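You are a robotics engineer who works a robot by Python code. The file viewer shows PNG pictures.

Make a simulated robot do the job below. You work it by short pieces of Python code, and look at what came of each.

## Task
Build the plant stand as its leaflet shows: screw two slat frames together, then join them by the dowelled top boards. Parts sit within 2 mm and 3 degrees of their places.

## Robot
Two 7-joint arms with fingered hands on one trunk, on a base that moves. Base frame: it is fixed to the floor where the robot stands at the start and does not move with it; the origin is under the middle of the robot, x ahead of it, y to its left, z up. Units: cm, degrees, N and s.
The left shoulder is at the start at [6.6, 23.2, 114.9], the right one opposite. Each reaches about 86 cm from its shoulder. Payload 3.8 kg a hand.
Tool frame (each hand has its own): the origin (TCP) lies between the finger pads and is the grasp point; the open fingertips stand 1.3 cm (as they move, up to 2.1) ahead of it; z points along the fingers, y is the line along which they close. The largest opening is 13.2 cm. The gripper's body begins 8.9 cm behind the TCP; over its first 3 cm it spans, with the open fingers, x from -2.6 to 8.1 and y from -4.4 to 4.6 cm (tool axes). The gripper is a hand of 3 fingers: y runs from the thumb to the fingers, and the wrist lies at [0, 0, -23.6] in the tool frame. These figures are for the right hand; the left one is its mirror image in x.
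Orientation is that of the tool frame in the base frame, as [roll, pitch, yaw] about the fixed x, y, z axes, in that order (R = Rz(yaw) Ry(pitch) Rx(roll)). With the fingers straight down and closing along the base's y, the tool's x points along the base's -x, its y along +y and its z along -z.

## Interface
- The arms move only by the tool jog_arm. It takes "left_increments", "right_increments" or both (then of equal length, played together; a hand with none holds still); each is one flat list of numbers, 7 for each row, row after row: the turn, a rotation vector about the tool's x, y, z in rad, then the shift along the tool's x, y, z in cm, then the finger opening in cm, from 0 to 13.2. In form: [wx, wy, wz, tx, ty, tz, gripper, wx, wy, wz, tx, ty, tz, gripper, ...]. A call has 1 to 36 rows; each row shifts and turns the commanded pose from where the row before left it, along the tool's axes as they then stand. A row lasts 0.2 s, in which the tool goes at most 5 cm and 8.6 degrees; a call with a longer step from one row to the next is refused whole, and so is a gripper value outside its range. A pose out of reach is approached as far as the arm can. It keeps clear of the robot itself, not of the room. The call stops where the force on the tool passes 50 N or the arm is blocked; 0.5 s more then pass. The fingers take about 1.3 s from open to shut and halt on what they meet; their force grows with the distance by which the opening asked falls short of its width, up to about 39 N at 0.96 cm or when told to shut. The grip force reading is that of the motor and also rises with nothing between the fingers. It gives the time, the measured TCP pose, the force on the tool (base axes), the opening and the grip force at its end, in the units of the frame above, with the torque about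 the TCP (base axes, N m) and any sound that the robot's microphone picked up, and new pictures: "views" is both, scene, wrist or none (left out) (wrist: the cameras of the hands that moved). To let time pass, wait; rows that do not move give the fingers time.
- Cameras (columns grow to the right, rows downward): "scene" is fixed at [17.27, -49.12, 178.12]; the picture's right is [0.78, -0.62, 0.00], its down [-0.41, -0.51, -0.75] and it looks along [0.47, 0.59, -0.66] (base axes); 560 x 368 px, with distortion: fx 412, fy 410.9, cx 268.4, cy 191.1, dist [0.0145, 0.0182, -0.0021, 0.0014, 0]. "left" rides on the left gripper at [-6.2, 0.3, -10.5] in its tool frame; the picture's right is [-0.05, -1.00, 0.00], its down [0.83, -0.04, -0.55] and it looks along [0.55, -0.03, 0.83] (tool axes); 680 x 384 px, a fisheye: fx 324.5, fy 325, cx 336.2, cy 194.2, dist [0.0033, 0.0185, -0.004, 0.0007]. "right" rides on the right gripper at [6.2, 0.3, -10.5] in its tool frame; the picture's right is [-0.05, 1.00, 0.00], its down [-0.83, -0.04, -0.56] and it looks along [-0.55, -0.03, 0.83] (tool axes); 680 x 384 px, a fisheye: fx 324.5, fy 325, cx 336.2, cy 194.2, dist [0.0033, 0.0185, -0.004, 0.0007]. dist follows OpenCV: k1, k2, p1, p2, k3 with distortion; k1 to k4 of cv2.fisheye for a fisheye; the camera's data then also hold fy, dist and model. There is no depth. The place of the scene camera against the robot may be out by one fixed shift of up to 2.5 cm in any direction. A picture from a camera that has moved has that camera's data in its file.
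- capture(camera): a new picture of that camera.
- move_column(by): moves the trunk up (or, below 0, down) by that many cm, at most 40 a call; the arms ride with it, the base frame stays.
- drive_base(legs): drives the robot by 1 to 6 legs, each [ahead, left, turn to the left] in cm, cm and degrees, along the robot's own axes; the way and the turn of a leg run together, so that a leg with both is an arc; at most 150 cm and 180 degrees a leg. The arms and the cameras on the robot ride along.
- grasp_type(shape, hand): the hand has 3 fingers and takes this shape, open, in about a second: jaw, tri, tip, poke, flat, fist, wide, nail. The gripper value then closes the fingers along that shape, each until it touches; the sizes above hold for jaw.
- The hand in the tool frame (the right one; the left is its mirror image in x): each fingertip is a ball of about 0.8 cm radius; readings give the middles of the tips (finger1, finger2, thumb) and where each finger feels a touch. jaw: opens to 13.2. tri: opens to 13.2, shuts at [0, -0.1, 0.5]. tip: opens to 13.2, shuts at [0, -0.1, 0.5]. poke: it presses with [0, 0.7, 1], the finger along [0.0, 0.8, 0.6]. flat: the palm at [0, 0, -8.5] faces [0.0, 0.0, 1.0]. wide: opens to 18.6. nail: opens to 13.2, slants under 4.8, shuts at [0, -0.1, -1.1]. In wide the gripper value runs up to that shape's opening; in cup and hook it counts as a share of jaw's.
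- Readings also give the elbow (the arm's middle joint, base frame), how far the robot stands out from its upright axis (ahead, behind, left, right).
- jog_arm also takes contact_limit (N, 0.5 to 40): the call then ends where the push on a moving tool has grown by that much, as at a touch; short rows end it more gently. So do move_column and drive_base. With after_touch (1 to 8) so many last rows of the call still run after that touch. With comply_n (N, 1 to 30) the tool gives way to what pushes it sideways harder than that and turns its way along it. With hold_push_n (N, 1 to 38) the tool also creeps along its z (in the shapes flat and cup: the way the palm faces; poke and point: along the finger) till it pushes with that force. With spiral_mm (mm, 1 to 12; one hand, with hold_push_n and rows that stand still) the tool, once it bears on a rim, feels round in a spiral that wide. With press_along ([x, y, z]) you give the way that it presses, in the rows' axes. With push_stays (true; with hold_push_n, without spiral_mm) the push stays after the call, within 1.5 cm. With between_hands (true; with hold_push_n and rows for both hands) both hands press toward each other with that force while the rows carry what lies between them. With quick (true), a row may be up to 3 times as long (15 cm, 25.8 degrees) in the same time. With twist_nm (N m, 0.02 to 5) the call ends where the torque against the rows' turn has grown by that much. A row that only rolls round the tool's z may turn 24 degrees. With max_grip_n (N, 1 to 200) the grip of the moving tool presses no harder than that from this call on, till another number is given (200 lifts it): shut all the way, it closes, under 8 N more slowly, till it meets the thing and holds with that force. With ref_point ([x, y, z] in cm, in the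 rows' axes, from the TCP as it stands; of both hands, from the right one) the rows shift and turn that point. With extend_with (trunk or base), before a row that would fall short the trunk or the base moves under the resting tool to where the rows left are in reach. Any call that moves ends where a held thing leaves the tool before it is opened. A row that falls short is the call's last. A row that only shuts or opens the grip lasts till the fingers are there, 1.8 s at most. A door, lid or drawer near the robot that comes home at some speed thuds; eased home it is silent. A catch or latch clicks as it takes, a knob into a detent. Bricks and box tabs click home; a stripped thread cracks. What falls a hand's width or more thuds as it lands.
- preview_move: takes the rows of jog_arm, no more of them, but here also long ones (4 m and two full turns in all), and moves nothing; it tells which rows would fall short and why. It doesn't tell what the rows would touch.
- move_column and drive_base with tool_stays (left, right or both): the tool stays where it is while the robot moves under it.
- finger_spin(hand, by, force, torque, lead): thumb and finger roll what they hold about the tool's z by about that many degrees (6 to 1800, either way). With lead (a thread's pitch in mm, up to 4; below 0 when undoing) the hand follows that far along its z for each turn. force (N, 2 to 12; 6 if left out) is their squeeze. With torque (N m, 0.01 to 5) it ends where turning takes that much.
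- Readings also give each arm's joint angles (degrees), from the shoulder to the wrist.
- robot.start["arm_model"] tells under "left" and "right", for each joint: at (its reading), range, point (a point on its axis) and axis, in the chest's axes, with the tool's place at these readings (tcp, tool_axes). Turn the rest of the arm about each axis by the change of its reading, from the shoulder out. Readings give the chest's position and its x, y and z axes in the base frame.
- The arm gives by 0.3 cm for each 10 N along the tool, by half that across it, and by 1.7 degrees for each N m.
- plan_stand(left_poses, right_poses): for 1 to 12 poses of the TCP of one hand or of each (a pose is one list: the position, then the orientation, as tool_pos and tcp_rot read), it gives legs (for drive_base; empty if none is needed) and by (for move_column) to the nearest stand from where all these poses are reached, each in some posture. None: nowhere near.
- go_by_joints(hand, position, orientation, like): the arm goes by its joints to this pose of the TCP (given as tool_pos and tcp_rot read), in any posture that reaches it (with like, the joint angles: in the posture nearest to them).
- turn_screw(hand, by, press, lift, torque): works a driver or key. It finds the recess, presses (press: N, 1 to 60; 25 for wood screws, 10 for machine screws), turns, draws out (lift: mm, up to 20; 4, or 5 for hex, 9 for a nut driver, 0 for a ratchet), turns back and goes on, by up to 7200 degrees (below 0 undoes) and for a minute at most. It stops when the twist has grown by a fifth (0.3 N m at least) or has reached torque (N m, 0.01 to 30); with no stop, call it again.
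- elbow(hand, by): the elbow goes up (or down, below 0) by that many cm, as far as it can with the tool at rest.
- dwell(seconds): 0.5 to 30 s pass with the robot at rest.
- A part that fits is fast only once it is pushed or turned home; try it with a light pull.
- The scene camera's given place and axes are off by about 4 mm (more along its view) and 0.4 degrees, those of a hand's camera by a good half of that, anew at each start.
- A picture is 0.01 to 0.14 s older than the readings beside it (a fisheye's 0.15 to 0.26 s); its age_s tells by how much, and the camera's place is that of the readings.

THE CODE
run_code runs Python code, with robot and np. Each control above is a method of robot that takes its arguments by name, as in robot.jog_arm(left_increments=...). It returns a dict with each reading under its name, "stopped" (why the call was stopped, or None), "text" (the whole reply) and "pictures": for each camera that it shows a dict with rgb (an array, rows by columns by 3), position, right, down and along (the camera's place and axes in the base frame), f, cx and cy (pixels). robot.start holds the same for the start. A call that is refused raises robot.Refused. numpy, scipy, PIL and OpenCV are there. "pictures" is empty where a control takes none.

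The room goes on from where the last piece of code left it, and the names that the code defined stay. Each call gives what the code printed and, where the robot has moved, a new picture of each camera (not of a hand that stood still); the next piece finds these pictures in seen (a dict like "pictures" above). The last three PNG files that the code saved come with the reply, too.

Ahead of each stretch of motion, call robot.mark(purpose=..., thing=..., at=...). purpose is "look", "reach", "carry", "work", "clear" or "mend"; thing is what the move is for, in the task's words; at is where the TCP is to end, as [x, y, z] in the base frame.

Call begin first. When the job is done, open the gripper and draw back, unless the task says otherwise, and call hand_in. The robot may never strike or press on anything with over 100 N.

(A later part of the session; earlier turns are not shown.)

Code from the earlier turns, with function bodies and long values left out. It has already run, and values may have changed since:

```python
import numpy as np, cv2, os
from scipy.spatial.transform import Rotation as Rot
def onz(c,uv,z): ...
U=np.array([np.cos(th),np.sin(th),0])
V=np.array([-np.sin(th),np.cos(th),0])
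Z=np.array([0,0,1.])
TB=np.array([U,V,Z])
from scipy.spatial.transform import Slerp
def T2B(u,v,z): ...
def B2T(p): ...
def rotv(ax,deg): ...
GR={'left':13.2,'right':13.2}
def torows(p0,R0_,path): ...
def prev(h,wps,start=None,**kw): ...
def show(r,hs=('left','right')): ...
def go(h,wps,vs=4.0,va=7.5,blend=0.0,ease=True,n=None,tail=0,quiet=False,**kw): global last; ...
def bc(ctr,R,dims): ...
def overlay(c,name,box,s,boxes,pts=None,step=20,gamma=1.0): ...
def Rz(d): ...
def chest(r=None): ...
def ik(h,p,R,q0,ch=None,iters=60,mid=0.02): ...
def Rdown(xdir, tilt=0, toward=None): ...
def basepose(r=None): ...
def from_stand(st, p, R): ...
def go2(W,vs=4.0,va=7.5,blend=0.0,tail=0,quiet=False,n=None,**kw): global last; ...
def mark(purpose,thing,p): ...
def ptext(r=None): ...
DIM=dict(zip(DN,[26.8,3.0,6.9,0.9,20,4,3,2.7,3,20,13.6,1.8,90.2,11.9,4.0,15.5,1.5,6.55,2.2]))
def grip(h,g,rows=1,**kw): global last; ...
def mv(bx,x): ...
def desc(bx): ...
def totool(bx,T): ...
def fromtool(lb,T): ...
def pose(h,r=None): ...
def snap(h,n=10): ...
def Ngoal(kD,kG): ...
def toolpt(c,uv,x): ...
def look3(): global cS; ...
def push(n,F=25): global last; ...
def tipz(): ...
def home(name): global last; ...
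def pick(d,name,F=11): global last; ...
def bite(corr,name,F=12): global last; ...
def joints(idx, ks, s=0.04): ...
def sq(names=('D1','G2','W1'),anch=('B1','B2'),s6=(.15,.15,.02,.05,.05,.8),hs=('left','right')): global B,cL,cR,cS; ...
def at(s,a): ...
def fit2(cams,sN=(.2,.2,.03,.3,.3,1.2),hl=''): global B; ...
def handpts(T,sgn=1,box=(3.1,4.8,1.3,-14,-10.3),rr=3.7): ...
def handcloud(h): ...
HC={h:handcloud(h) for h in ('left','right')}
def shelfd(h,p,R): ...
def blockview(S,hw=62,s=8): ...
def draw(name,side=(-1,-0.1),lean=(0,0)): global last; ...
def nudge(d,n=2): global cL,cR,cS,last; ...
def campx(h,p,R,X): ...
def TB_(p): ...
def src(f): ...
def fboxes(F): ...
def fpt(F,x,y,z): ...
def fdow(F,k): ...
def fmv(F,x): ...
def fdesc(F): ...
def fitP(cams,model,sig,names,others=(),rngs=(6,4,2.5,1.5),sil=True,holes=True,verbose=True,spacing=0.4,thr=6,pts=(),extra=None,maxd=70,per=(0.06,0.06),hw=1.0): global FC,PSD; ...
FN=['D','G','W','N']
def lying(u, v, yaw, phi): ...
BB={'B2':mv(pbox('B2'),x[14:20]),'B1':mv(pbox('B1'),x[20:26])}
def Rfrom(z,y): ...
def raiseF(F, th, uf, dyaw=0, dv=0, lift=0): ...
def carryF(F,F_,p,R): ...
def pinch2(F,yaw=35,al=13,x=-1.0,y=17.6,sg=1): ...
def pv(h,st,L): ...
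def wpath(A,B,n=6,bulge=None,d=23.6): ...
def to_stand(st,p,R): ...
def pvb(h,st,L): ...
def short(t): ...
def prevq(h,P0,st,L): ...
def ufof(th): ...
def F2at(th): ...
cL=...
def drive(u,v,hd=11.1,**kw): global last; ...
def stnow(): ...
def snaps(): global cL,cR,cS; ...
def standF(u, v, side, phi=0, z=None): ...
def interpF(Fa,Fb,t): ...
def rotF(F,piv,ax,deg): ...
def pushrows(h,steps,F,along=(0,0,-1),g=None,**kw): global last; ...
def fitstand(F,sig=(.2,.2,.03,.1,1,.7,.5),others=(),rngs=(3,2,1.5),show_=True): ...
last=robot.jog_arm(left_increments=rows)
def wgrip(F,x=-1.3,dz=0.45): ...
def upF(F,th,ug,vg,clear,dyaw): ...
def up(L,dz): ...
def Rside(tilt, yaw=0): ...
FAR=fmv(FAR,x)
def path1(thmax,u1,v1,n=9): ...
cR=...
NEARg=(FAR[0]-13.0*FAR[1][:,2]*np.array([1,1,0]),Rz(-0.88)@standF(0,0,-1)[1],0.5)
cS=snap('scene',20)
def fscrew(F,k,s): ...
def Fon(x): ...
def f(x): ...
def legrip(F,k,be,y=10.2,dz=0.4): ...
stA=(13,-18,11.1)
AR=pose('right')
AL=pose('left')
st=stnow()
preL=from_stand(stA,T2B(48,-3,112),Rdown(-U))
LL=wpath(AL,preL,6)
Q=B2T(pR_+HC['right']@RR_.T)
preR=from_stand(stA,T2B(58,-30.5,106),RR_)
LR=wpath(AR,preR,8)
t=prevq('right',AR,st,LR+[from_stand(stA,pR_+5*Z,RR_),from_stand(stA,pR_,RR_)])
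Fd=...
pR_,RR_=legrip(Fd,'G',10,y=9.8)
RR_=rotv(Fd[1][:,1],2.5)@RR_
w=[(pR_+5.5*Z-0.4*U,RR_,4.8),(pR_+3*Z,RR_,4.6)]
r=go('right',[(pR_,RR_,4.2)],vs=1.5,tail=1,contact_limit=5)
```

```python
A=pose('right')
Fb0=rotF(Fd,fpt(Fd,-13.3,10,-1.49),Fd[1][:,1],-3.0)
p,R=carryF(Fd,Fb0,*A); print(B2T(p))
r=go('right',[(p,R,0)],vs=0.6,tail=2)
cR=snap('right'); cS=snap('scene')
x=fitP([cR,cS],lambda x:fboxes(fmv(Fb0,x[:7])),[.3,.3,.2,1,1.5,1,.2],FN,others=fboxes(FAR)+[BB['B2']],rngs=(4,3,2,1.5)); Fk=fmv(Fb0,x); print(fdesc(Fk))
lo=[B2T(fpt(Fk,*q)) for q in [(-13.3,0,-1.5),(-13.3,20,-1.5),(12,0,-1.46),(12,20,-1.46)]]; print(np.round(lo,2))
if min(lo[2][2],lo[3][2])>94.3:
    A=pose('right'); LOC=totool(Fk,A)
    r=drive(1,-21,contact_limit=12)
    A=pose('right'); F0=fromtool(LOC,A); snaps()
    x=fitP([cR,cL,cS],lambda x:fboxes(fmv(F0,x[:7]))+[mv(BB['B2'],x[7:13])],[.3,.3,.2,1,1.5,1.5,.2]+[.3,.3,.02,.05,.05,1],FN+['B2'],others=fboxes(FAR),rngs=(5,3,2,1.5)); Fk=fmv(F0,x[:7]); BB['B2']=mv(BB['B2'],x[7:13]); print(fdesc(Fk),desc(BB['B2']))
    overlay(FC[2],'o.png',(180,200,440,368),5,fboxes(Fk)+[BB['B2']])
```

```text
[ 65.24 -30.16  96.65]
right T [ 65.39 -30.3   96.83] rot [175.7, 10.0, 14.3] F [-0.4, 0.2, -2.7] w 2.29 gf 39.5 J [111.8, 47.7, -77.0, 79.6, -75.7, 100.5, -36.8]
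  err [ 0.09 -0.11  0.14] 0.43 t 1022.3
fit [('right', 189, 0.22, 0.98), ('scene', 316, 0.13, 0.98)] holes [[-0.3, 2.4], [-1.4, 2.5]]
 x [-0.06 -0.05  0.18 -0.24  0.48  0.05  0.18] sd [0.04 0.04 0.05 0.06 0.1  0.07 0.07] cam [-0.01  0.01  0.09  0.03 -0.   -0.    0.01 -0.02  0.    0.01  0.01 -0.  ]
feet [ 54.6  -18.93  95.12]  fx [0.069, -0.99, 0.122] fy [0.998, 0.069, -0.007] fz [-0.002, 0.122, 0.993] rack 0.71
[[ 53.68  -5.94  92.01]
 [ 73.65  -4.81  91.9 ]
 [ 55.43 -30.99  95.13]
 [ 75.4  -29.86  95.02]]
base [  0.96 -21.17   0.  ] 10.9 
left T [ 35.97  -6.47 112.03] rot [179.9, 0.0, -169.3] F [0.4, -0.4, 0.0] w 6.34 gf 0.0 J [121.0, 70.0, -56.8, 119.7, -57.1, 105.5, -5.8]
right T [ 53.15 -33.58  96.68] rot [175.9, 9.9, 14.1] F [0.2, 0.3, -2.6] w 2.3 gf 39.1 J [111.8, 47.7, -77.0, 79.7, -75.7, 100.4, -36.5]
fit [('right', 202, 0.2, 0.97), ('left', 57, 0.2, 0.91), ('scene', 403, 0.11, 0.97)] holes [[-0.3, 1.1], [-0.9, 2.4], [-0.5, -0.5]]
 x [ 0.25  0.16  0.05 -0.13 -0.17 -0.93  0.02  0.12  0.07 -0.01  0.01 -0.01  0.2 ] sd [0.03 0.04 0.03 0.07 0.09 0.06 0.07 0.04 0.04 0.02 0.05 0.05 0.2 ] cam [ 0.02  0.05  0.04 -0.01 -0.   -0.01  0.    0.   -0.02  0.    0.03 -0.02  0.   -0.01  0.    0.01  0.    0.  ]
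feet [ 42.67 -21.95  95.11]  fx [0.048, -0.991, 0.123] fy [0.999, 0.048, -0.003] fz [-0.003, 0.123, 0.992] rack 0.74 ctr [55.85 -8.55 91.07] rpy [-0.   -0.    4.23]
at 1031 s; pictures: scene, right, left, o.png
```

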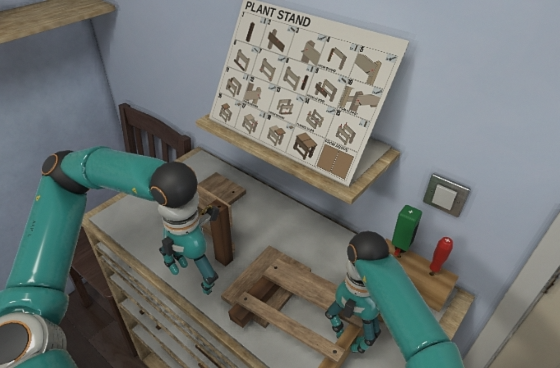

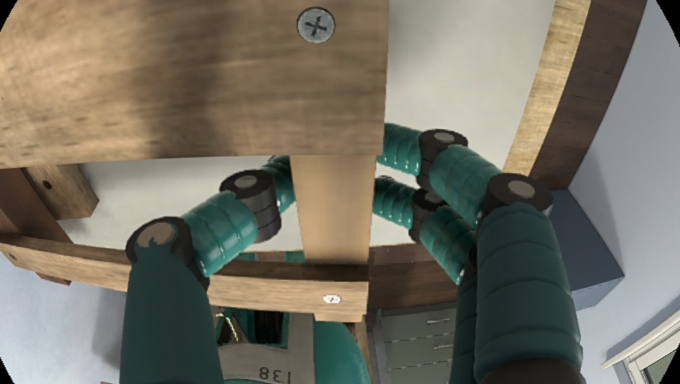

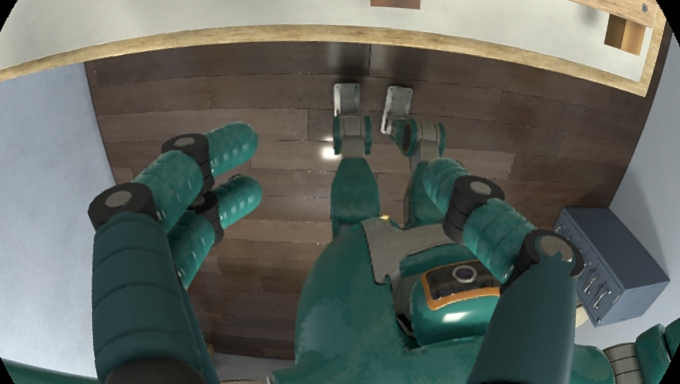

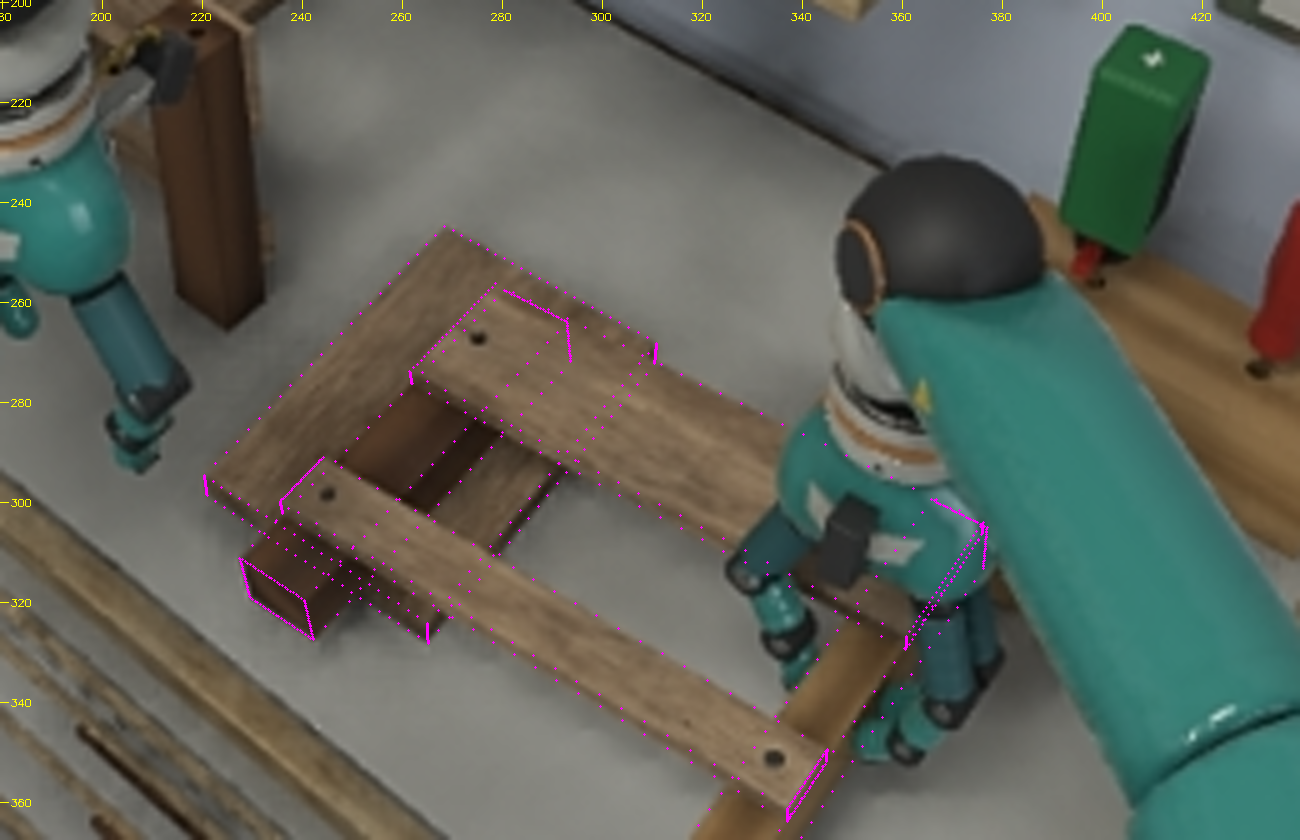

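```python
def boxd(P,boxes):
    P=np.atleast_2d(P); d=[]
    for c,R,s in boxes:
        q=np.abs((P-c)@R)-s/2; d.append(np.linalg.norm(np.maximum(q,0),axis=1)+np.minimum(q.max(1),0))
    return float(np.min(d))
def armd(h,p,R,boxes,q0=None,ch=None):
    q,e,a,el=ik(h,p,R,last[h+'_joint angles'] if q0 is None else q0,ch or chest()); w=p-23.6*R[:,2]
    P=w+np.linspace(0,1,20)[:,None]*(el-w)
    return 'q %s elbow %s forearm axis %.1f hand %.1f'%(q.round(0),B2T(el).round(0),boxd(P,boxes),boxd(p+HC[h]@R.T,boxes))
pL_,RL_=legrip(Fk,'D',14,y=9.9,dz=0.35); RL_=rotv(Fk[1][:,1],2.5)@RL_
print(B2T(pL_),B2T(pL_-23.6*RL_[:,2]),shelfd('left',pL_,RL_))
print(armd('left',pL_,RL_,fboxes(FAR)))
w=[(T2B(48,-10,106),RL_,6.2),(pL_-5.5*RL_[:,2],RL_,6.0),(pL_-3*RL_[:,2],RL_,5.9)]
for p,R,g in w: print(armd('left',p,R,fboxes(FAR)))
print(short(prev('left',w+[(pL_,RL_,5.6)])), B2T(np.array(last['left_elbow'])))
```

```text
[ 52.1  -10.31  94.04] [ 57.78  -8.21 116.85] 5.191109872679239
q [115.  51. -90.  81. -61.  86. -37.] elbow [ 38.  13. 121.] forearm axis 9.6 hand 8.8
q [130.  58. -93.  87. -50.  93. -33.] elbow [ 34.  15. 128.] forearm axis 19.9 hand 10.1
q [122.  51. -94.  75. -56.  90. -41.] elbow [ 37.  12. 124.] forearm axis 13.6 hand 8.3
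q [119.  51. -92.  78. -58.  88. -39.] elbow [ 37.  13. 123.] forearm axis 11.8 hand 8.5
ok [ 30.89  21.4  125.97]
at 1031 s; pictures: scene
```

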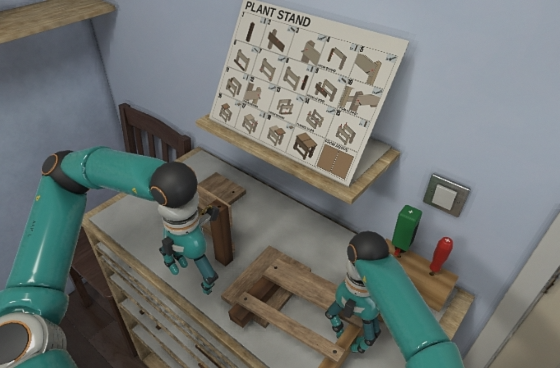

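```python
mark('mend','slat frame',pL_)
r=go('left',w,vs=3.0,blend=0.7)
print(B2T(np.array(last['left_elbow'])))
if not r['stopped']:
    r=go('left',[(pL_,RL_,5.5)],vs=1.5,tail=1,contact_limit=5)
if not r['stopped']:
    grip('left',0,rows=2,max_grip_n=200)
    AL=pose('left'); AR=pose('right'); snaps()
    x=fitP([cR,cL,cS],lambda x:fboxes(fmv(Fk,x[:7])),[.2,.2,.1,.5,.5,1,.4],FN,others=fboxes(FAR)+[BB['B2']],rngs=(4,3,2,1.5)); Fk=fmv(Fk,x); print(fdesc(Fk))
    for h,A in (('left',AL),('right',AR)): print([((A[0]+A[1]@np.array(t)-Fk[0])@Fk[1]).round(2) for t in last[h+'_fingertips']],last[h+'_force'],last[h+'_wrist_torque'])
```

```text
left T [52.75 -9.88 96.98] rot [-175.3, -14.2, -167.2] F [-0.2, 0.0, 0.5] w 6.05 gf 0.1 J [107.3, 49.9, -71.1, 78.1, -70.7, 98.8, -33.9]
  err [-0.06  0.09  0.08] 0.08 t 1033.8
[ 38.05  13.72 117.32]
left T [ 52.18 -10.26  94.01] rot [-175.1, -14.2, -167.3] F [-0.1, -0.5, -0.5] w 5.5 gf 0.1 J [104.5, 49.7, -71.8, 80.7, -72.4, 95.7, -32.8]
  err [ 0.02 -0.01 -0.02] 0.1 t 1035.4
left grip 3.44 38.7 F [-0.3, -0.2, -0.5] tips [[-1.23, 2.59, 0.49], [1.29, 2.6, 0.5], [0.04, -2.39, 0.34]] 
left_touch: [[-1.08, 2.12, 0.52], [1.22, 2.14, 0.49], [-0.02, -1.76, 0.39]]
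right_touch: [[1.18, 1.27, 0.47], [-1.13, 1.16, 0.45], [0.07, -1.51, 0.34]]
stops so far: 1, the hardest at 83 N
fit [('right', 182, 0.2, 0.97), ('left', 165, 0.22, 0.93), ('scene', 223, 0.13, 0.95)] holes [[-0.9, 1.5], [-0.9, 2.4], [-1.1, 0.5], [-1.1, 2.0]]
 x [-0.    0.05 -0.02  0.11  0.    0.09 -0.03] sd [0.03 0.04 0.04 0.05 0.07 0.06 0.06] cam [ 0.03 -0.02  0.04  0.01 -0.01 -0.02  0.01  0.01 -0.01 -0.02  0.07  0.02 -0.01 -0.01  0.    0.01 -0.    0.  ]
feet [ 42.67 -21.9   95.09]  fx [0.049, -0.991, 0.121] fy [0.999, 0.049, -0.003] fz [-0.003, 0.121, 0.993] rack 0.71
[array([-13.76,  11.07,  -0.41]), array([-13.74,   8.63,   0.19]), array([-8.76,  9.87, -0.16])] [-0.3, -0.2, -0.5] [0.02, -0.01, 0.0]
[array([13.99, 10.96, -0.57]), array([13.79,  8.59, -0.07]), array([10.08,  9.79,  0.08])] [0.5, 1.2, -2.6] [-0.16, -0.08, -0.07]
at 1037 s; pictures: scene, left
```

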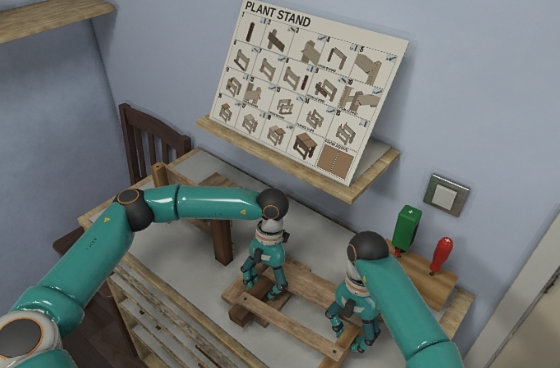

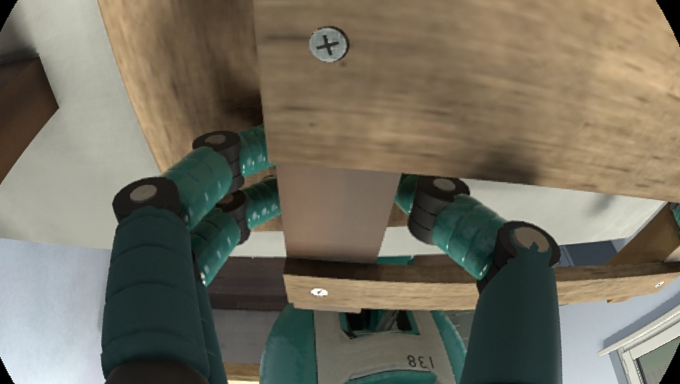

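```python
def fpath(Fa,Fb,ts,piv=(0,10,0),zmin=None,uexp=1.0):
    sl=Slerp([0,1],Rot.from_matrix([Fa[1],Fb[1]])); c0=fpt(Fa,*piv); c1=fpt(Fb,*piv); out=[]
    for t in ts:
        R=sl(t).as_matrix(); d=B2T(c1-c0); c=c0+T2B(d[0]*t**uexp,d[1]*t,d[2]*t)
        G=(c-R@np.array([piv[0]+np.radians(Fa[2])*piv[1],piv[1],piv[2]]),R,Fa[2])
        if zmin is not None: G=(G[0]+max(0,zmin-min(bc(*b)[:,2].min() for b in fboxes(G)))*Z,R,Fa[2])
        out.append(G)
    return out
def ease(n): 
    w=np.ones(n); w[0]=w[-1]=0.35; w[1]=w[-2]=0.7; return np.cumsum(w)/w.sum()
def prev2(F0,FS):
    rows={h:torows(*P,[(*carryF(F0,G,*P),GR[h]) for G in FS]) for h,P in (('left',pose('left')),('right',pose('right')))}
    t=robot.preview_move(left_increments=rows['left'],right_increments=rows['right'])['text']
    return 'ok' if t.startswith('every') else t.split('fingertips')[0][:420]
def move2(F0,FS,tail=2,**kw):
    global last
    P={h:pose(h) for h in ('left','right')}
    rows={h:torows(*P[h],[(*carryF(F0,G,*P[h]),GR[h]) for G in FS+[FS[-1]]*tail]) for h in P}
    last=robot.jog_arm(left_increments=rows['left'],right_increments=rows['right'],**kw); show(last); ptext(); return last
Fl=rotF(Fk,fpt(Fk,12,10,0),Fk[1][:,1],4.0); print(fdesc(Fl))
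for uc in (56,58,60):
    Fv=(T2B(uc,-22,93.3),NEARg[1],Fk[2])
    FS=fpath(Fk,Fl,[0.2,0.6,1.0])+fpath(Fl,Fv,ease(20),zmin=93.3,uexp=1.5)
    print(uc,prev2(Fk,FS),'|',prev2(Fk,FS+[(Fv[0]-k*Z,Fv[1],Fv[2]) for k in (0.8,1.6,2.4,3.2)]))
```

```text
feet [ 42.66 -21.83  95.93]  fx [0.05, -0.997, 0.052] fy [0.999, 0.049, -0.003] fz [0.0, 0.052, 0.999] rack 0.71
56 ok | right hand would fall short: row 25 (row 25: joint 3, 5 at its end (1 is at the shoulder); short by 0.9 cm and 1.0 degrees; another posture of the arm reaches the last pose; with extend_with the robot looks for a place from which the rows are in reach)
left 
58 ok | right hand would fall short: row 27 (row 27: joint 3, 5 at its end (1 is at the shoulder); short by 0.9 cm and 1.0 degrees; another posture of the arm reaches the last pose; with extend_with the robot looks for a place from which the rows are in reach)
left 
60 right hand would fall short: row 23 (row 23: joint 3, 5 at its end (1 is at the shoulder); short by 0.3 cm and 2.0 degrees; another posture of the arm reaches the last pose; with extend_with the robot looks for a place from which the rows are in reach)
left  | right hand would fall short: row 23, 27 (row 23: joint 3, 5 at its end (1 is at the shoulder); short by 0.3 cm and 2.0 degrees; another posture of the arm reaches the last pose; with extend_with the robot looks for a place from which the rows are in reach)
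left
at 1037 s; pictures: scene
```

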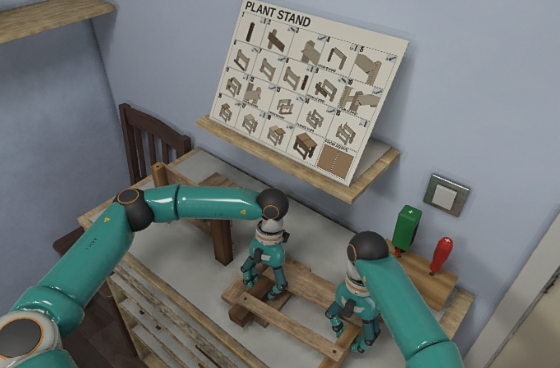

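```python
for uc,zc_ in ((57,98),(57,101),(57,103)):
    Fv=(T2B(uc,-21.5,zc_),NEARg[1],Fk[2])
    FS=fpath(Fk,Fl,[0.2,0.6,1.0])+fpath(Fl,Fv,ease(20),zmin=93.3,uexp=1.5)
    print(uc,zc_,prev2(Fk,FS+[(Fv[0]-k*Z,Fv[1],Fv[2]) for k in (1,2,3,4,5)]), prev2(Fk,FS+[(Fv[0]-k*U,Fv[1],Fv[2]) for k in (1,2,3,4,5)]))
    print(' top',B2T(fpt(Fv,-13.4,20,-1.5)),'shelf',min(shelfd(h,*carryF(Fk,G,*P)) for G in FS for h,P in (('left',AL),('right',AR))))
```

```text
57 98 ok right hand would fall short: row 27, 28 (row 27: joint 4 at its end (1 is at the shoulder); short by 0.5 cm and 0.0 degrees; the last pose is in reach with the trunk moved by -5.0 cm; with extend_with the robot looks for a place from which the rows are in reach)
left 
 top [ 58.7   -8.37 118.  ] shelf 4.638371268901119
57 101 ok right hand would fall short: row 27 (row 27: joint 4, 5 at its end (1 is at the shoulder); short by 1.2 cm and 0.0 degrees; the last pose is in reach with the trunk moved by -5.0 cm; with extend_with the robot looks for a place from which the rows are in reach)
left 
 top [ 58.7   -8.37 121.  ] shelf 4.638371268901119
57 103 ok right hand would fall short: row 27, 28 (row 27: joint 4, 5 at its end (1 is at the shoulder); short by 0.8 cm and 0.0 degrees; the last pose is in reach with the trunk moved by -5.0 cm; with extend_with the robot looks for a place from which the rows are in reach)
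left 
 top [ 58.7   -8.37 123.  ] shelf 4.638371268901119
at 1037 s; pictures: scene
```

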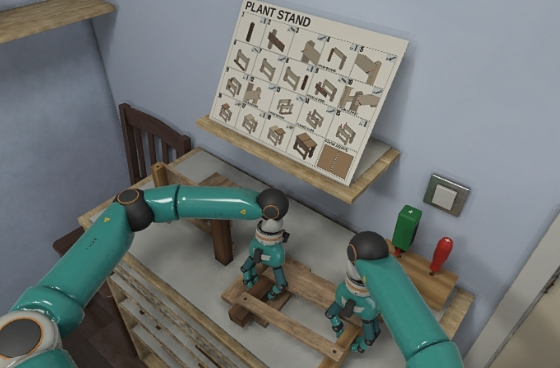

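```python
Fv=(T2B(59,-21.5,98),NEARg[1],Fk[2])
FS=fpath(Fk,Fl,[0.2,0.6,1.0])+fpath(Fl,Fv,ease(20),zmin=93.3,uexp=1.5)
t=prev2(Fk,FS+[(Fv[0]-k*Z,Fv[1],Fv[2]) for k in (1,2,3)]); print(t)
print(max(B2T(np.vstack([bc(*b) for b in fboxes(G)]))[:,0].max() for G in FS))
if t=='ok':
    mark('carry','slat frame',carryF(Fk,NEARg,*AR)[0])
    LOC=totool(Fk,AR); LOCL=totool(Fk,AL)
    r=move2(Fk,FS)
    print(last['left_wrist_torque'],last['right_wrist_torque'])
    AL=pose('left'); AR=pose('right'); snaps(); F0=fromtool(LOC,AR); print(fdesc(F0)); print(fdesc(fromtool(LOCL,AL)))
    x=fitP([cR,cL,cS],lambda x:fboxes(fmv(F0,x[:7])),[.3,.3,.3,1,2,1,.4],FN,others=fboxes(FAR)+[BB['B2']],rngs=(5,3,2,1.5)); Fk=fmv(F0,x); print(fdesc(Fk))
    for h,A in (('left',AL),('right',AR)): print([((A[0]+A[1]@np.array(t)-Fk[0])@Fk[1]).round(2) for t in last[h+'_fingertips']])
    overlay(FC[2],'o.png',(180,150,440,368),4,fboxes(Fk))
```

```text
ok
63.55314712335231
left T [ 58.9  -10.26 108.03] rot [179.7, 76.0, -167.9] F [0.6, -1.5, -2.1] w 3.4 gf 39.1 J [111.1, 59.8, -86.0, 131.0, -161.3, 92.6, 14.1]
right T [ 58.65 -33.66 107.92] rot [176.1, -80.4, 17.1] F [-1.2, 0.8, -0.6] w 2.3 gf 39.0 J [146.7, 52.0, -133.9, 133.3, -164.5, 80.1, 49.0]
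left_touch: [[-1.11, 2.02, 0.47], [1.19, 2.21, 0.45], [-0.01, -1.8, 0.38]]
right_touch: [[1.2, 1.35, 0.47], [-1.06, 1.18, 0.52], [0.03, -1.56, 0.3]]
stops so far: 1, the hardest at 83 N
[0.04, 0.02, 0.08] [0.05, -0.01, -0.04]
feet [ 59.04 -21.47  98.07]  fx [-0.014, -1.0, -0.004] fy [-0.001, -0.004, 1.0] fz [-1.0, 0.014, -0.001] rack 0.71
feet [ 59.   -21.47  98.04]  fx [-0.016, -1.0, -0.001] fy [-0.002, -0.001, 1.0] fz [-1.0, 0.016, -0.002] rack 0.71
fit [('right', 189, 0.21, 0.95), ('left', 188, 0.24, 0.97), ('scene', 220, 0.21, 0.92)] holes [[-0.2, 1.5], [-0.6, 0.2], [0.1, 0.5], [-0.4, 0.3]]
 x [ 0.06  0.01 -0.05  0.05  0.11  0.11 -0.11] sd [0.04 0.04 0.04 0.06 0.07 0.05 0.06] cam [ 0.03 -0.07  0.09  0.02  0.02  0.03  0.05 -0.08 -0.04 -0.02  0.03 -0.02 -0.04  0.03 -0.   -0.02 -0.03  0.  ]
feet [ 59.1  -21.47  98.02]  fx [-0.012, -1.0, -0.005] fy [0.001, -0.005, 1.0] fz [-1.0, 0.012, 0.001] rack 0.60
[array([-13.79,  11.03,  -0.34]), array([-13.77,   8.58,   0.26]), array([-8.8 ,  9.85, -0.07])]
[array([13.99, 11.02, -0.46]), array([13.79,  8.65,  0.04]), array([10.08,  9.84,  0.18])]
at 1043 s; pictures: scene, right, left, o.png
```

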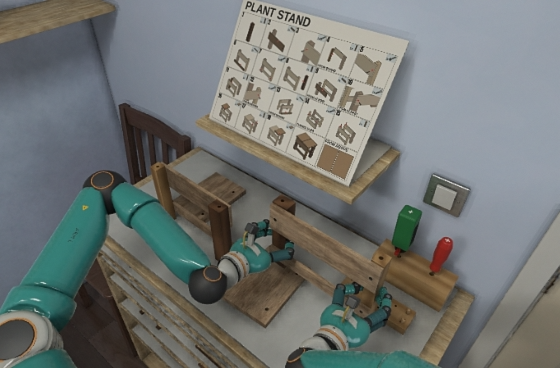

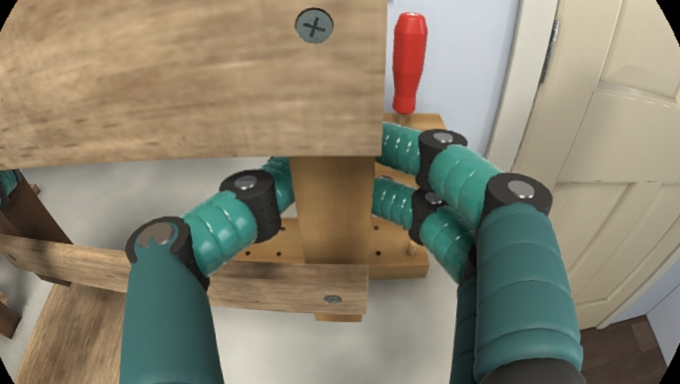

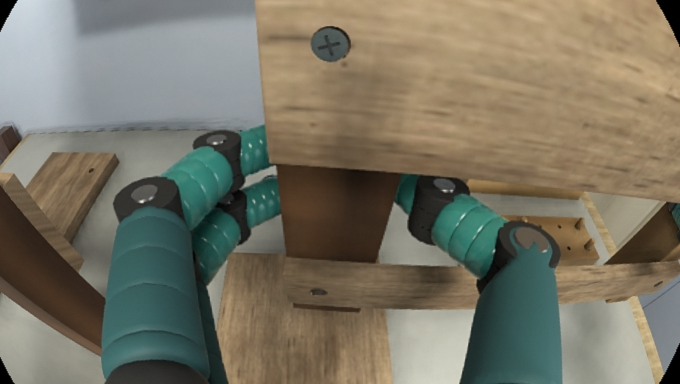

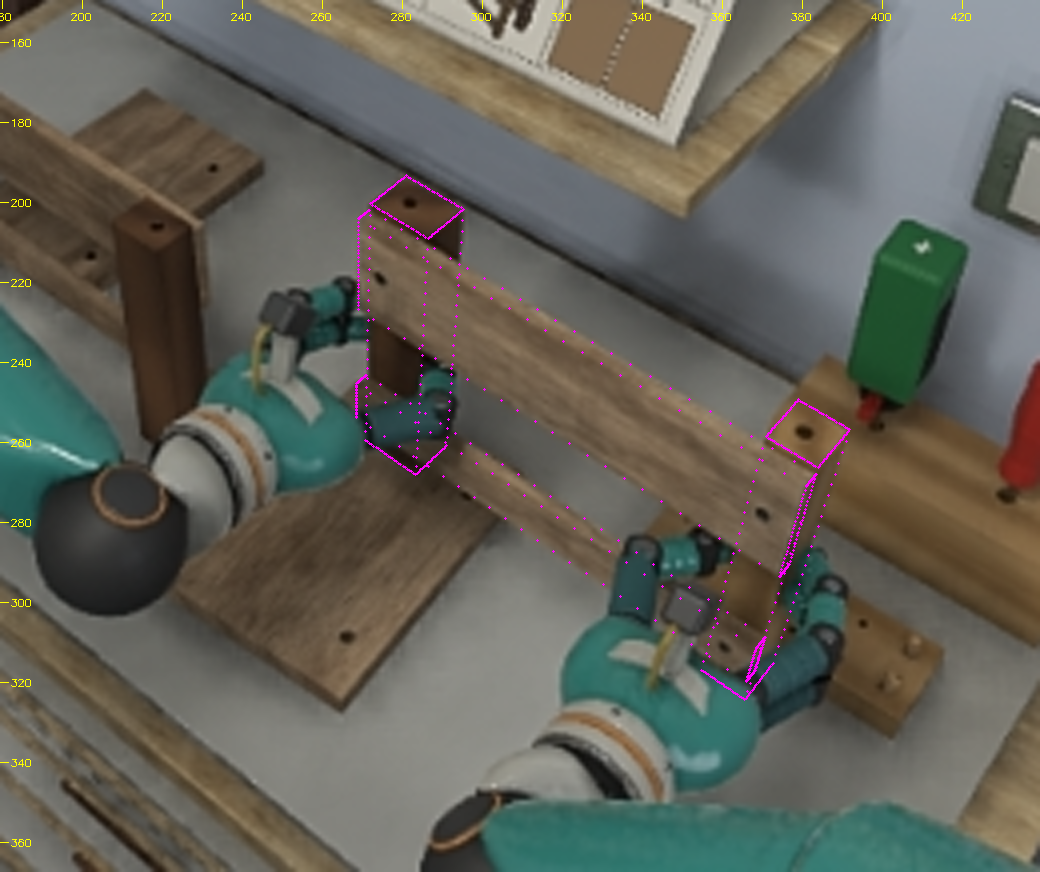

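```python
def drive2(pts,hd=11.1,**kw):
    global last
    b,Rb=basepose(); legs=[]; 
    for u,v in pts:
        q=T2B(u,v,0); d=Rb.T@(q-b); legs.append([float(d[0]),float(d[1]),0.0]); b=q
    last=robot.drive_base(legs=legs,**kw)
    print('base',B2T(basepose()[0]),last['robot x, y, heading'][2],last['stopped'] or ''); show(last); ptext(); return last
LOC=totool(Fk,AR); LOCL=totool(Fk,AL); b=np.array(stnow()[:2]); d=B2T(NEARg[0]-Fk[0])[:2]; print(d)
r=drive2([b+[-12.5,3],b+d+[0.2,0]])
AL=pose('left'); AR=pose('right'); snaps(); F0=fromtool(LOC,AR); print(fdesc(F0))
def fit2F(Fn,Ff,sn=(.3,.3,.3,1,1,1,.3),sf=(.1,.1,.02,.03,.05,.2,.2),others=(),rngs=(4,3,2,1.5),cams=None):
    x=fitP(cams or [cR,cL,cS],lambda x:fboxes(fmv(Fn,x[:7]))+fboxes(fmv(Ff,x[7:14])),list(sn)+list(sf),FN*2,others=others,rngs=rngs); a,b=fmv(Fn,x[:7]),fmv(Ff,x[7:14])
    print('near',fdesc(a)); print('far ',fdesc(b))
    for nm,P,Q in (('left',fdow(a,'D'),fdow(b,'G')),('right',fdow(a,'G'),fdow(b,'D'))): print(' ',nm,B2T(P),B2T(Q),'spacing %.2f'%np.linalg.norm((P-Q)[:2]))
    return a,b
Fk,Ff=fit2F(F0,FAR)
for h,A in (('left',AL),('right',AR)): print([((A[0]+A[1]@np.array(t)-Fk[0])@Fk[1]).round(2) for t in last[h+'_fingertips']])
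```

```text
[-17.14  38.86]
base [-15.79  17.41   0.  ] 11.0 
left T [ 41.91  28.63 108.04] rot [179.5, 76.1, -167.8] F [1.0, -2.1, -3.3] w 3.45 gf 39.5 J [111.0, 59.8, -86.0, 131.1, -161.3, 92.8, 14.1]
right T [ 41.74   5.24 107.83] rot [176.1, -80.3, 17.0] F [-0.7, 2.9, -0.5] w 2.07 gf 38.8 J [146.8, 51.9, -133.7, 133.3, -164.1, 80.1, 48.9]
left_touch: [[-1.07, 2.13, 0.45], [1.22, 2.11, 0.44], [0.09, -1.86, 0.47]]
right_touch: [[1.33, 1.3, 0.8], [-0.88, 1.17, 0.75], [-0.02, -1.51, 0.2]]
stops so far: 1, the hardest at 83 N
feet [42.18 17.4  98.  ]  fx [-0.013, -1.0, -0.004] fy [0.002, -0.004, 1.0] fz [-1.0, 0.013, 0.002] rack 0.60
fit [('right', 285, 0.2, 0.96), ('left', 224, 0.2, 0.96), ('scene', 603, 0.16, 0.95)] holes [[-0.7, 0.1], [-0.4, 0.2]]
 x [ 0.27  0.06 -0.07  0.3  -0.84  0.82  0.06 -0.13  0.03 -0.    0.01  0.01  0.07 -0.26] sd [0.03 0.04 0.03 0.06 0.06 0.05 0.06 0.04 0.04 0.02 0.03 0.05 0.07 0.14] cam [ 0.03 -0.15  0.11  0.03  0.08  0.01  0.04 -0.08 -0.   -0.03  0.02  0.04 -0.04  0.03 -0.02 -0.02 -0.04 -0.01]
near feet [42.44 17.46 97.93]  fx [0.002, -1.0, -0.01] fy [-0.013, -0.01, 1.0] fz [-1.0, -0.001, -0.013] rack 0.65
far  feet [54.84 17.23 90.18]  fx [0.013, 1.0, -0.0] fy [0.0, 0.0, 1.0] fz [1.0, -0.013, -0.0] rack 0.44
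  left [ 42.17  28.84 118.01] [ 55.    29.19 110.14] spacing 12.83
  right [ 42.21   5.24 117.78] [ 54.69   5.59 110.15] spacing 12.48
[array([-13.82,  11.08,  -0.34]), array([-13.8 ,   8.64,   0.28]), array([-8.82,  9.92, -0.01])]
[array([13.55, 11.15, -0.03]), array([13.56,  8.83,  0.43]), array([10.45,  9.95,  0.58])]
at 1048 s; pictures: scene, right, left
```

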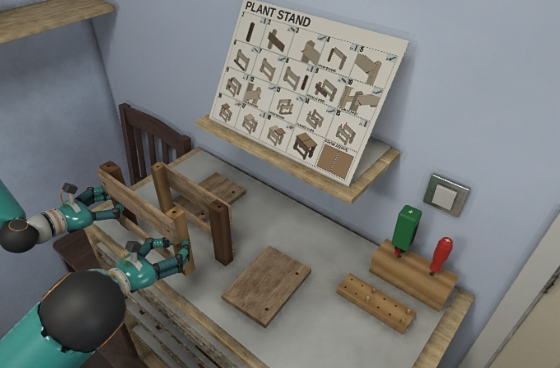

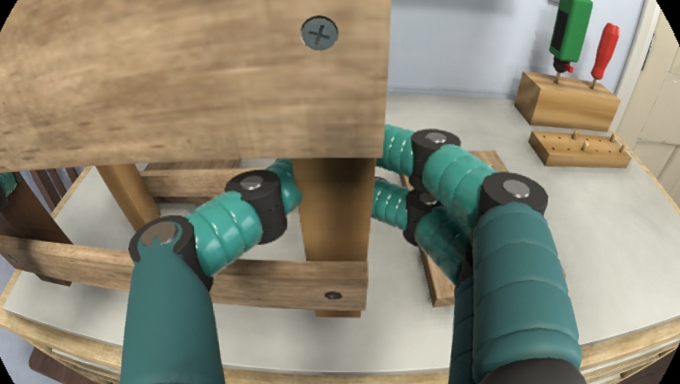

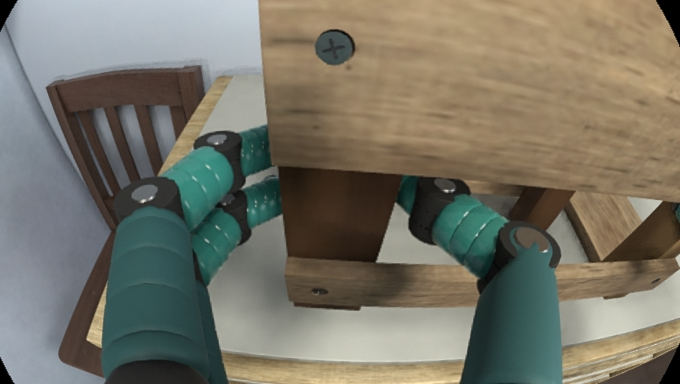

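```python
print(last['right_fingertips'],last['left_fingertips'])
FAR=(Ff[0].copy(),Rz(-0.8)@standF(0,0,1)[1],0.5); FAR[0][2]=DIM['ZT']
def neargoal(FAR,rack,dz=0):
    R=np.array([-FAR[1][:,0],Z,-FAR[1][:,2]]).T; top=fpt(FAR,0,DIM['Ll'],-13.0); o=top-R@np.array([np.radians(rack)*DIM['Ll'],DIM['Ll'],0]); return (o+dz*Z,R,rack)
NEARg=neargoal(FAR,0.62); print(fdesc(NEARg))
LOC=totool(Fk,AR); LOCL=totool(Fk,AL)
last=robot.move_column(by=-6.5); show(last); ptext()
AL=pose('left'); AR=pose('right'); snaps(); F0=fromtool(LOCL,AL); print(fdesc(F0))
Fk,Ff=fit2F(F0,FAR)
for h,A in (('left',AL),('right',AR)): print([((A[0]+A[1]@np.array(t)-Fk[0])@Fk[1]).round(2) for t in last[h+'_fingertips']])
```

```text
[[1.18, 1.47, 0.4], [-1.18, 1.41, 0.37], [-0.02, -1.68, 0.11]] [[-1.23, 2.59, 0.49], [1.29, 2.6, 0.5], [0.04, -2.39, 0.34]]
feet [41.84 17.81 90.21]  fx [-0.014, -1.0, 0.0] fy [0.0, 0.0, 1.0] fz [-1.0, 0.014, 0.0] rack 0.62
left T [ 41.87  28.53 101.65] rot [179.8, 76.3, -167.5] F [-0.7, -1.1, -2.6] w 3.45 gf 38.8 J [107.3, 60.3, -70.7, 135.5, -164.0, 100.6, 3.8]
right T [ 41.63   5.22 101.4 ] rot [176.3, -80.1, 16.5] F [-0.2, 0.5, -1.3] w 2.07 gf 39.0 J [150.8, 59.5, -126.5, 138.2, -163.5, 85.7, 40.3]
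left_touch: [[-1.15, 2.12, 0.54], [1.2, 2.16, 0.56], [-0.06, -1.94, 0.45]]
right_touch: [[1.35, 1.34, 0.7], [-0.95, 1.14, 0.74], [0.04, -1.51, 0.18]]
stops so far: 1, the hardest at 83 N
feet [42.44 17.41 91.53]  fx [0.003, -1.0, -0.009] fy [-0.014, -0.009, 1.0] fz [-1.0, -0.002, -0.014] rack 0.65
fit [('right', 201, 0.26, 0.96), ('left', 205, 0.22, 0.91), ('scene', 624, 0.15, 0.98)] holes [[-0.1, -0.3], [0.2, 0.3], [-0.4, -0.1]]
 x [-0.03  0.06  0.05 -0.03  0.02 -0.01 -0.08 -0.06 -0.1  -0.    0.    0.02  0.01 -0.22] sd [0.03 0.04 0.04 0.06 0.06 0.05 0.06 0.04 0.05 0.02 0.03 0.05 0.07 0.14] cam [ 0.   -0.17  0.1   0.04  0.02 -0.15 -0.03 -0.08 -0.01 -0.04 -0.01  0.2  -0.03  0.05 -0.01 -0.03 -0.03 -0.02]
near feet [42.41 17.47 91.58]  fx [0.002, -1.0, -0.008] fy [-0.014, -0.008, 1.0] fz [-1.0, -0.002, -0.014] rack 0.57
far  feet [54.77 17.14 90.21]  fx [0.014, 1.0, 0.0] fy [0.0, -0.0, 1.0] fz [1.0, -0.014, -0.0] rack 0.28
  left [ 42.11  28.9  111.64] [ 54.94  29.03 110.17] spacing 12.84
  right [ 42.16   5.3  111.44] [ 54.62   5.44 110.17] spacing 12.46
[array([-13.76,  11.04,  -0.37]), array([-13.73,   8.6 ,   0.26]), array([-8.76,  9.88, -0.04])]
[array([13.58, 11.12,  0.01]), array([13.58,  8.8 ,  0.47]), array([10.47,  9.93,  0.6 ])]
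at 1049 s; pictures: scene, right, left
```

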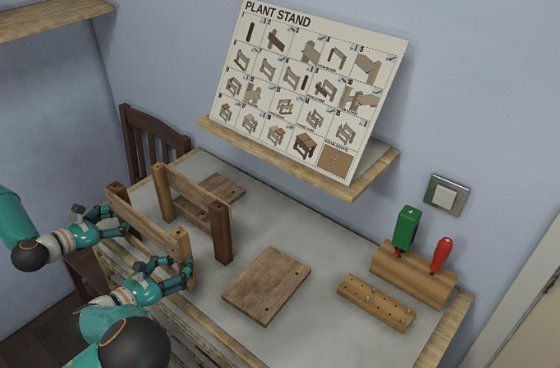

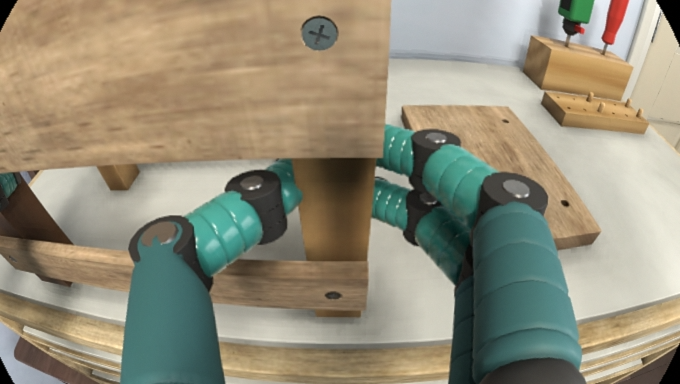

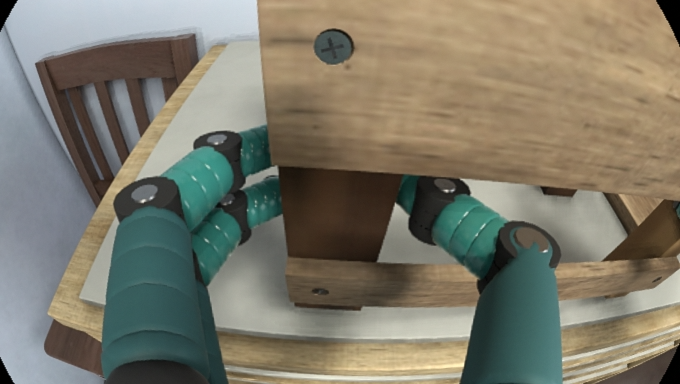

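```python
FAR=(T2B(54.87,17.19,DIM['ZT']),Rz(-0.8)@standF(0,0,1)[1],0.45)
NEARg=neargoal(FAR,0.6); print(fdesc(NEARg))
G1_=(NEARg[0]+0.45*Z,NEARg[1],Fk[2])
FS=fpath(Fk,G1_,[0.25,0.65,1.0])+[(NEARg[0]+d*Z,NEARg[1],Fk[2]) for d in (0.3,0.15,0.0,-0.1)]
t=prev2(Fk,FS); print(t)
if t=='ok':
    r=move2(Fk,FS,contact_limit=12)
    print(last.get('left_mean force'),last.get('right_mean force'),last['left_wrist_torque'],last['right_wrist_torque'])
    AL=pose('left'); AR=pose('right'); snaps()
    Fk,Ff=fit2F(NEARg,FAR,sn=(.3,.3,.1,.3,1,1,.3))
    print('scene only'); a,b=fit2F(Fk,FAR,sn=(.3,.3,.01,.03,.1,1,.3),cams=[cS])
```

```text
feet [41.88 17.74 90.21]  fx [-0.014, -1.0, 0.0] fy [0.0, 0.0, 1.0] fz [-1.0, 0.014, 0.0] rack 0.60
ok
left T [ 41.69  28.79 100.04] rot [-178.7, 75.6, -167.1] F [1.2, 0.6, 3.1] w 3.45 gf 38.7 J [111.2, 62.8, -77.6, 136.7, -163.8, 97.6, 9.0]
right T [ 41.06   5.67 100.27] rot [174.2, -79.6, 17.8] F [0.6, 1.3, 2.9] w 2.07 gf 39.4 J [146.6, 58.9, -122.3, 138.7, -163.1, 89.7, 38.3]
left_touch: [[-1.12, 2.13, 0.47], [1.22, 2.11, 0.49], [-0.03, -1.83, 0.37]]
right_touch: [[1.27, 1.33, 0.66], [-0.87, 1.18, 0.81], [-0.03, -1.46, 0.18]]
stops so far: 1, the hardest at 83 N
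[0.88, 1.0, 2.59] [0.97, 0.19, 4.13] [0.12, 0.01, 0.12] [0.01, 0.0, -0.22]
fit [('right', 208, 0.2, 0.97), ('left', 190, 0.22, 0.98), ('scene', 614, 0.14, 0.96)] holes [[-0.6, -0.2], [0.4, 0.3], [-1.0, 0.1]]
 x [ 0.02 -0.05 -0.01  0.02 -0.12  0.04  0.02 -0.09 -0.03 -0.    0.    0.03 -0.02 -0.17] sd [0.03 0.04 0.03 0.06 0.06 0.05 0.06 0.04 0.05 0.02 0.03 0.05 0.07 0.14] cam [ 0.06 -0.15  0.14  0.06  0.05  0.03 -0.04 -0.1  -0.06  0.    0.   -0.01 -0.04  0.04 -0.01 -0.03 -0.03 -0.01]
near feet [41.89 17.68 90.19]  fx [-0.013, -1.0, -0.0] fy [-0.002, -0.0, 1.0] fz [-1.0, 0.013, -0.002] rack 0.62
far  feet [54.78 17.16 90.2 ]  fx [0.014, 1.0, 0.0] fy [0.001, -0.0, 1.0] fz [1.0, -0.014, -0.001] rack 0.28
  left [ 42.    29.26 110.16] [ 54.96  29.05 110.17] spacing 12.96
  right [ 41.69   5.66 110.15] [ 54.62   5.46 110.17] spacing 12.93
scene only
fit [('scene', 617, 0.13, 0.96)] holes []
 x [ 0.15  0.    0.    0.   -0.04  0.01 -0.14  0.04 -0.03  0.    0.    0.03 -0.04 -0.14] sd [0.05 0.09 0.01 0.03 0.08 0.1  0.24 0.05 0.06 0.02 0.03 0.05 0.08 0.14] cam [-0.01  0.    0.   -0.   -0.   -0.  ]
near feet [42.04 17.69 90.19]  fx [-0.013, -1.0, -0.0] fy [-0.003, -0.0, 1.0] fz [-1.0, 0.013, -0.003] rack 0.48
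far  feet [54.91 17.16 90.21]  fx [0.015, 1.0, 0.0] fy [0.001, -0.0, 1.0] fz [1.0, -0.015, -0.001] rack 0.31
  left [ 42.14  29.31 110.16] [ 55.1   29.06 110.17] spacing 12.96
  right [ 41.83   5.72 110.15] [ 54.75   5.47 110.17] spacing 12.92
at 1051 s; pictures: scene, right, left
```

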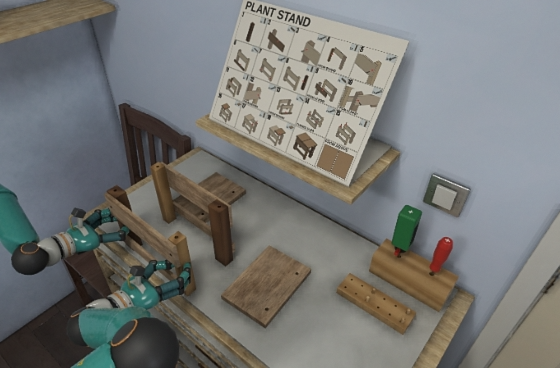

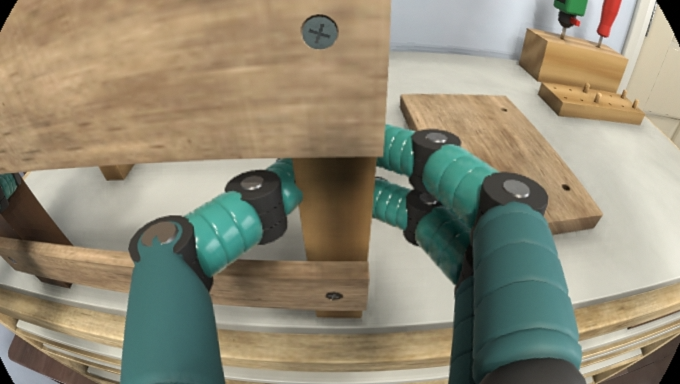

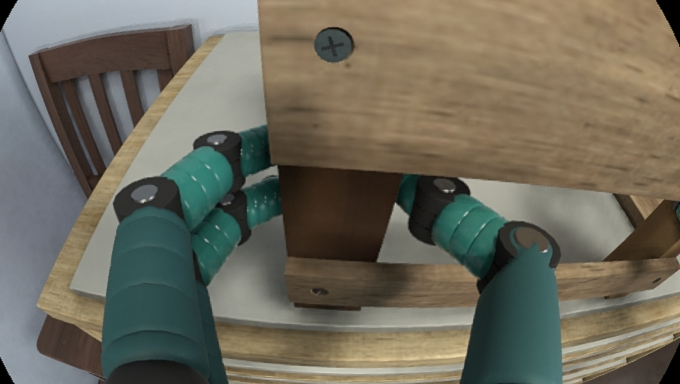

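```python
def jog2(dL,wL,dR,wR,n=3,tail=2,gL=None,gR=None,**kw):
    global last
    rows={}
    for h,d,w,g in (('left',dL,wL,gL),('right',dR,wR,gR)):
        p,R=pose(h); g=GR[h] if g is None else g; GR[h]=g
        row=list(R.T@(np.radians(np.array(w,float))@TB)/n)+list(R.T@T2B(*d)/n)+[g]
        rows[h]=[float(a) for a in row*n+[0,0,0,0,0,0,g]*tail]
    last=robot.jog_arm(left_increments=rows['left'],right_increments=rows['right'],**kw)
    for h in rows: print(h,B2T(pose(h)[0]),'F',B2T(np.array(last.get(h+'_mean force',last[h+'_force']))),'M',B2T(np.array(last[h+'_wrist_torque'])),last[h+'_grip_width'],last.get(h+'_touch'))
    print(last['time_s'],last['stopped'] or ''); return last
mark('work','slat frame',AR[0]-0.3*Z+0.2*V)
jog2((0,0.1,-0.3),(-0.8,0,0),(0,0.1,-0.3),(-0.8,0,0))
snaps(); Fk,Ff=fit2F(Fk,FAR,sn=(.2,.3,.05,.2,1,1,.5))
```

```text
left [ 41.67  28.8  100.1 ] F [ 1.17 -0.99  7.28] M [ 0.23 -0.04  0.12] 3.45 [[-1.13, 2.17, 0.48], [1.19, 2.05, 0.51], [-0.07, -1.91, 0.39]]
right [ 41.04   5.68 100.21] F [ 1.42 -1.41  9.88] M [ 0.09 -0.07 -0.23] 2.07 [[1.29, 1.33, 0.69], [-0.99, 1.18, 0.74], [-0.01, -1.43, 0.17]]
1052.5 
fit [('right', 208, 0.22, 0.95), ('left', 194, 0.21, 0.96), ('scene', 617, 0.14, 0.97)] holes [[-0.4, 1.8], [-0.5, 0.0], [-0.3, 0.1]]
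 x [ 0.04  0.02 -0.03  0.   -0.23 -0.03  0.   -0.09 -0.04  0.    0.01  0.02 -0.06 -0.16] sd [0.03 0.04 0.03 0.06 0.06 0.05 0.06 0.04 0.05 0.02 0.03 0.05 0.07 0.14] cam [ 0.08 -0.14  0.15 -0.02  0.07 -0.04 -0.05 -0.11 -0.04 -0.01 -0.04  0.01 -0.04  0.04 -0.02 -0.02 -0.03 -0.01]
near feet [41.94 17.7  90.16]  fx [-0.014, -1.0, -0.0] fy [-0.006, -0.0, 1.0] fz [-1.0, 0.014, -0.006] rack 0.63
far  feet [54.78 17.15 90.21]  fx [0.015, 1.0, 0.0] fy [0.0, -0.0, 1.0] fz [1.0, -0.015, -0.0] rack 0.29
  left [ 41.98  29.28 110.13] [ 54.96  29.05 110.18] spacing 12.99
  right [ 41.65   5.68 110.12] [ 54.61   5.45 110.17] spacing 12.96
at 1052 s; pictures: scene, right
```

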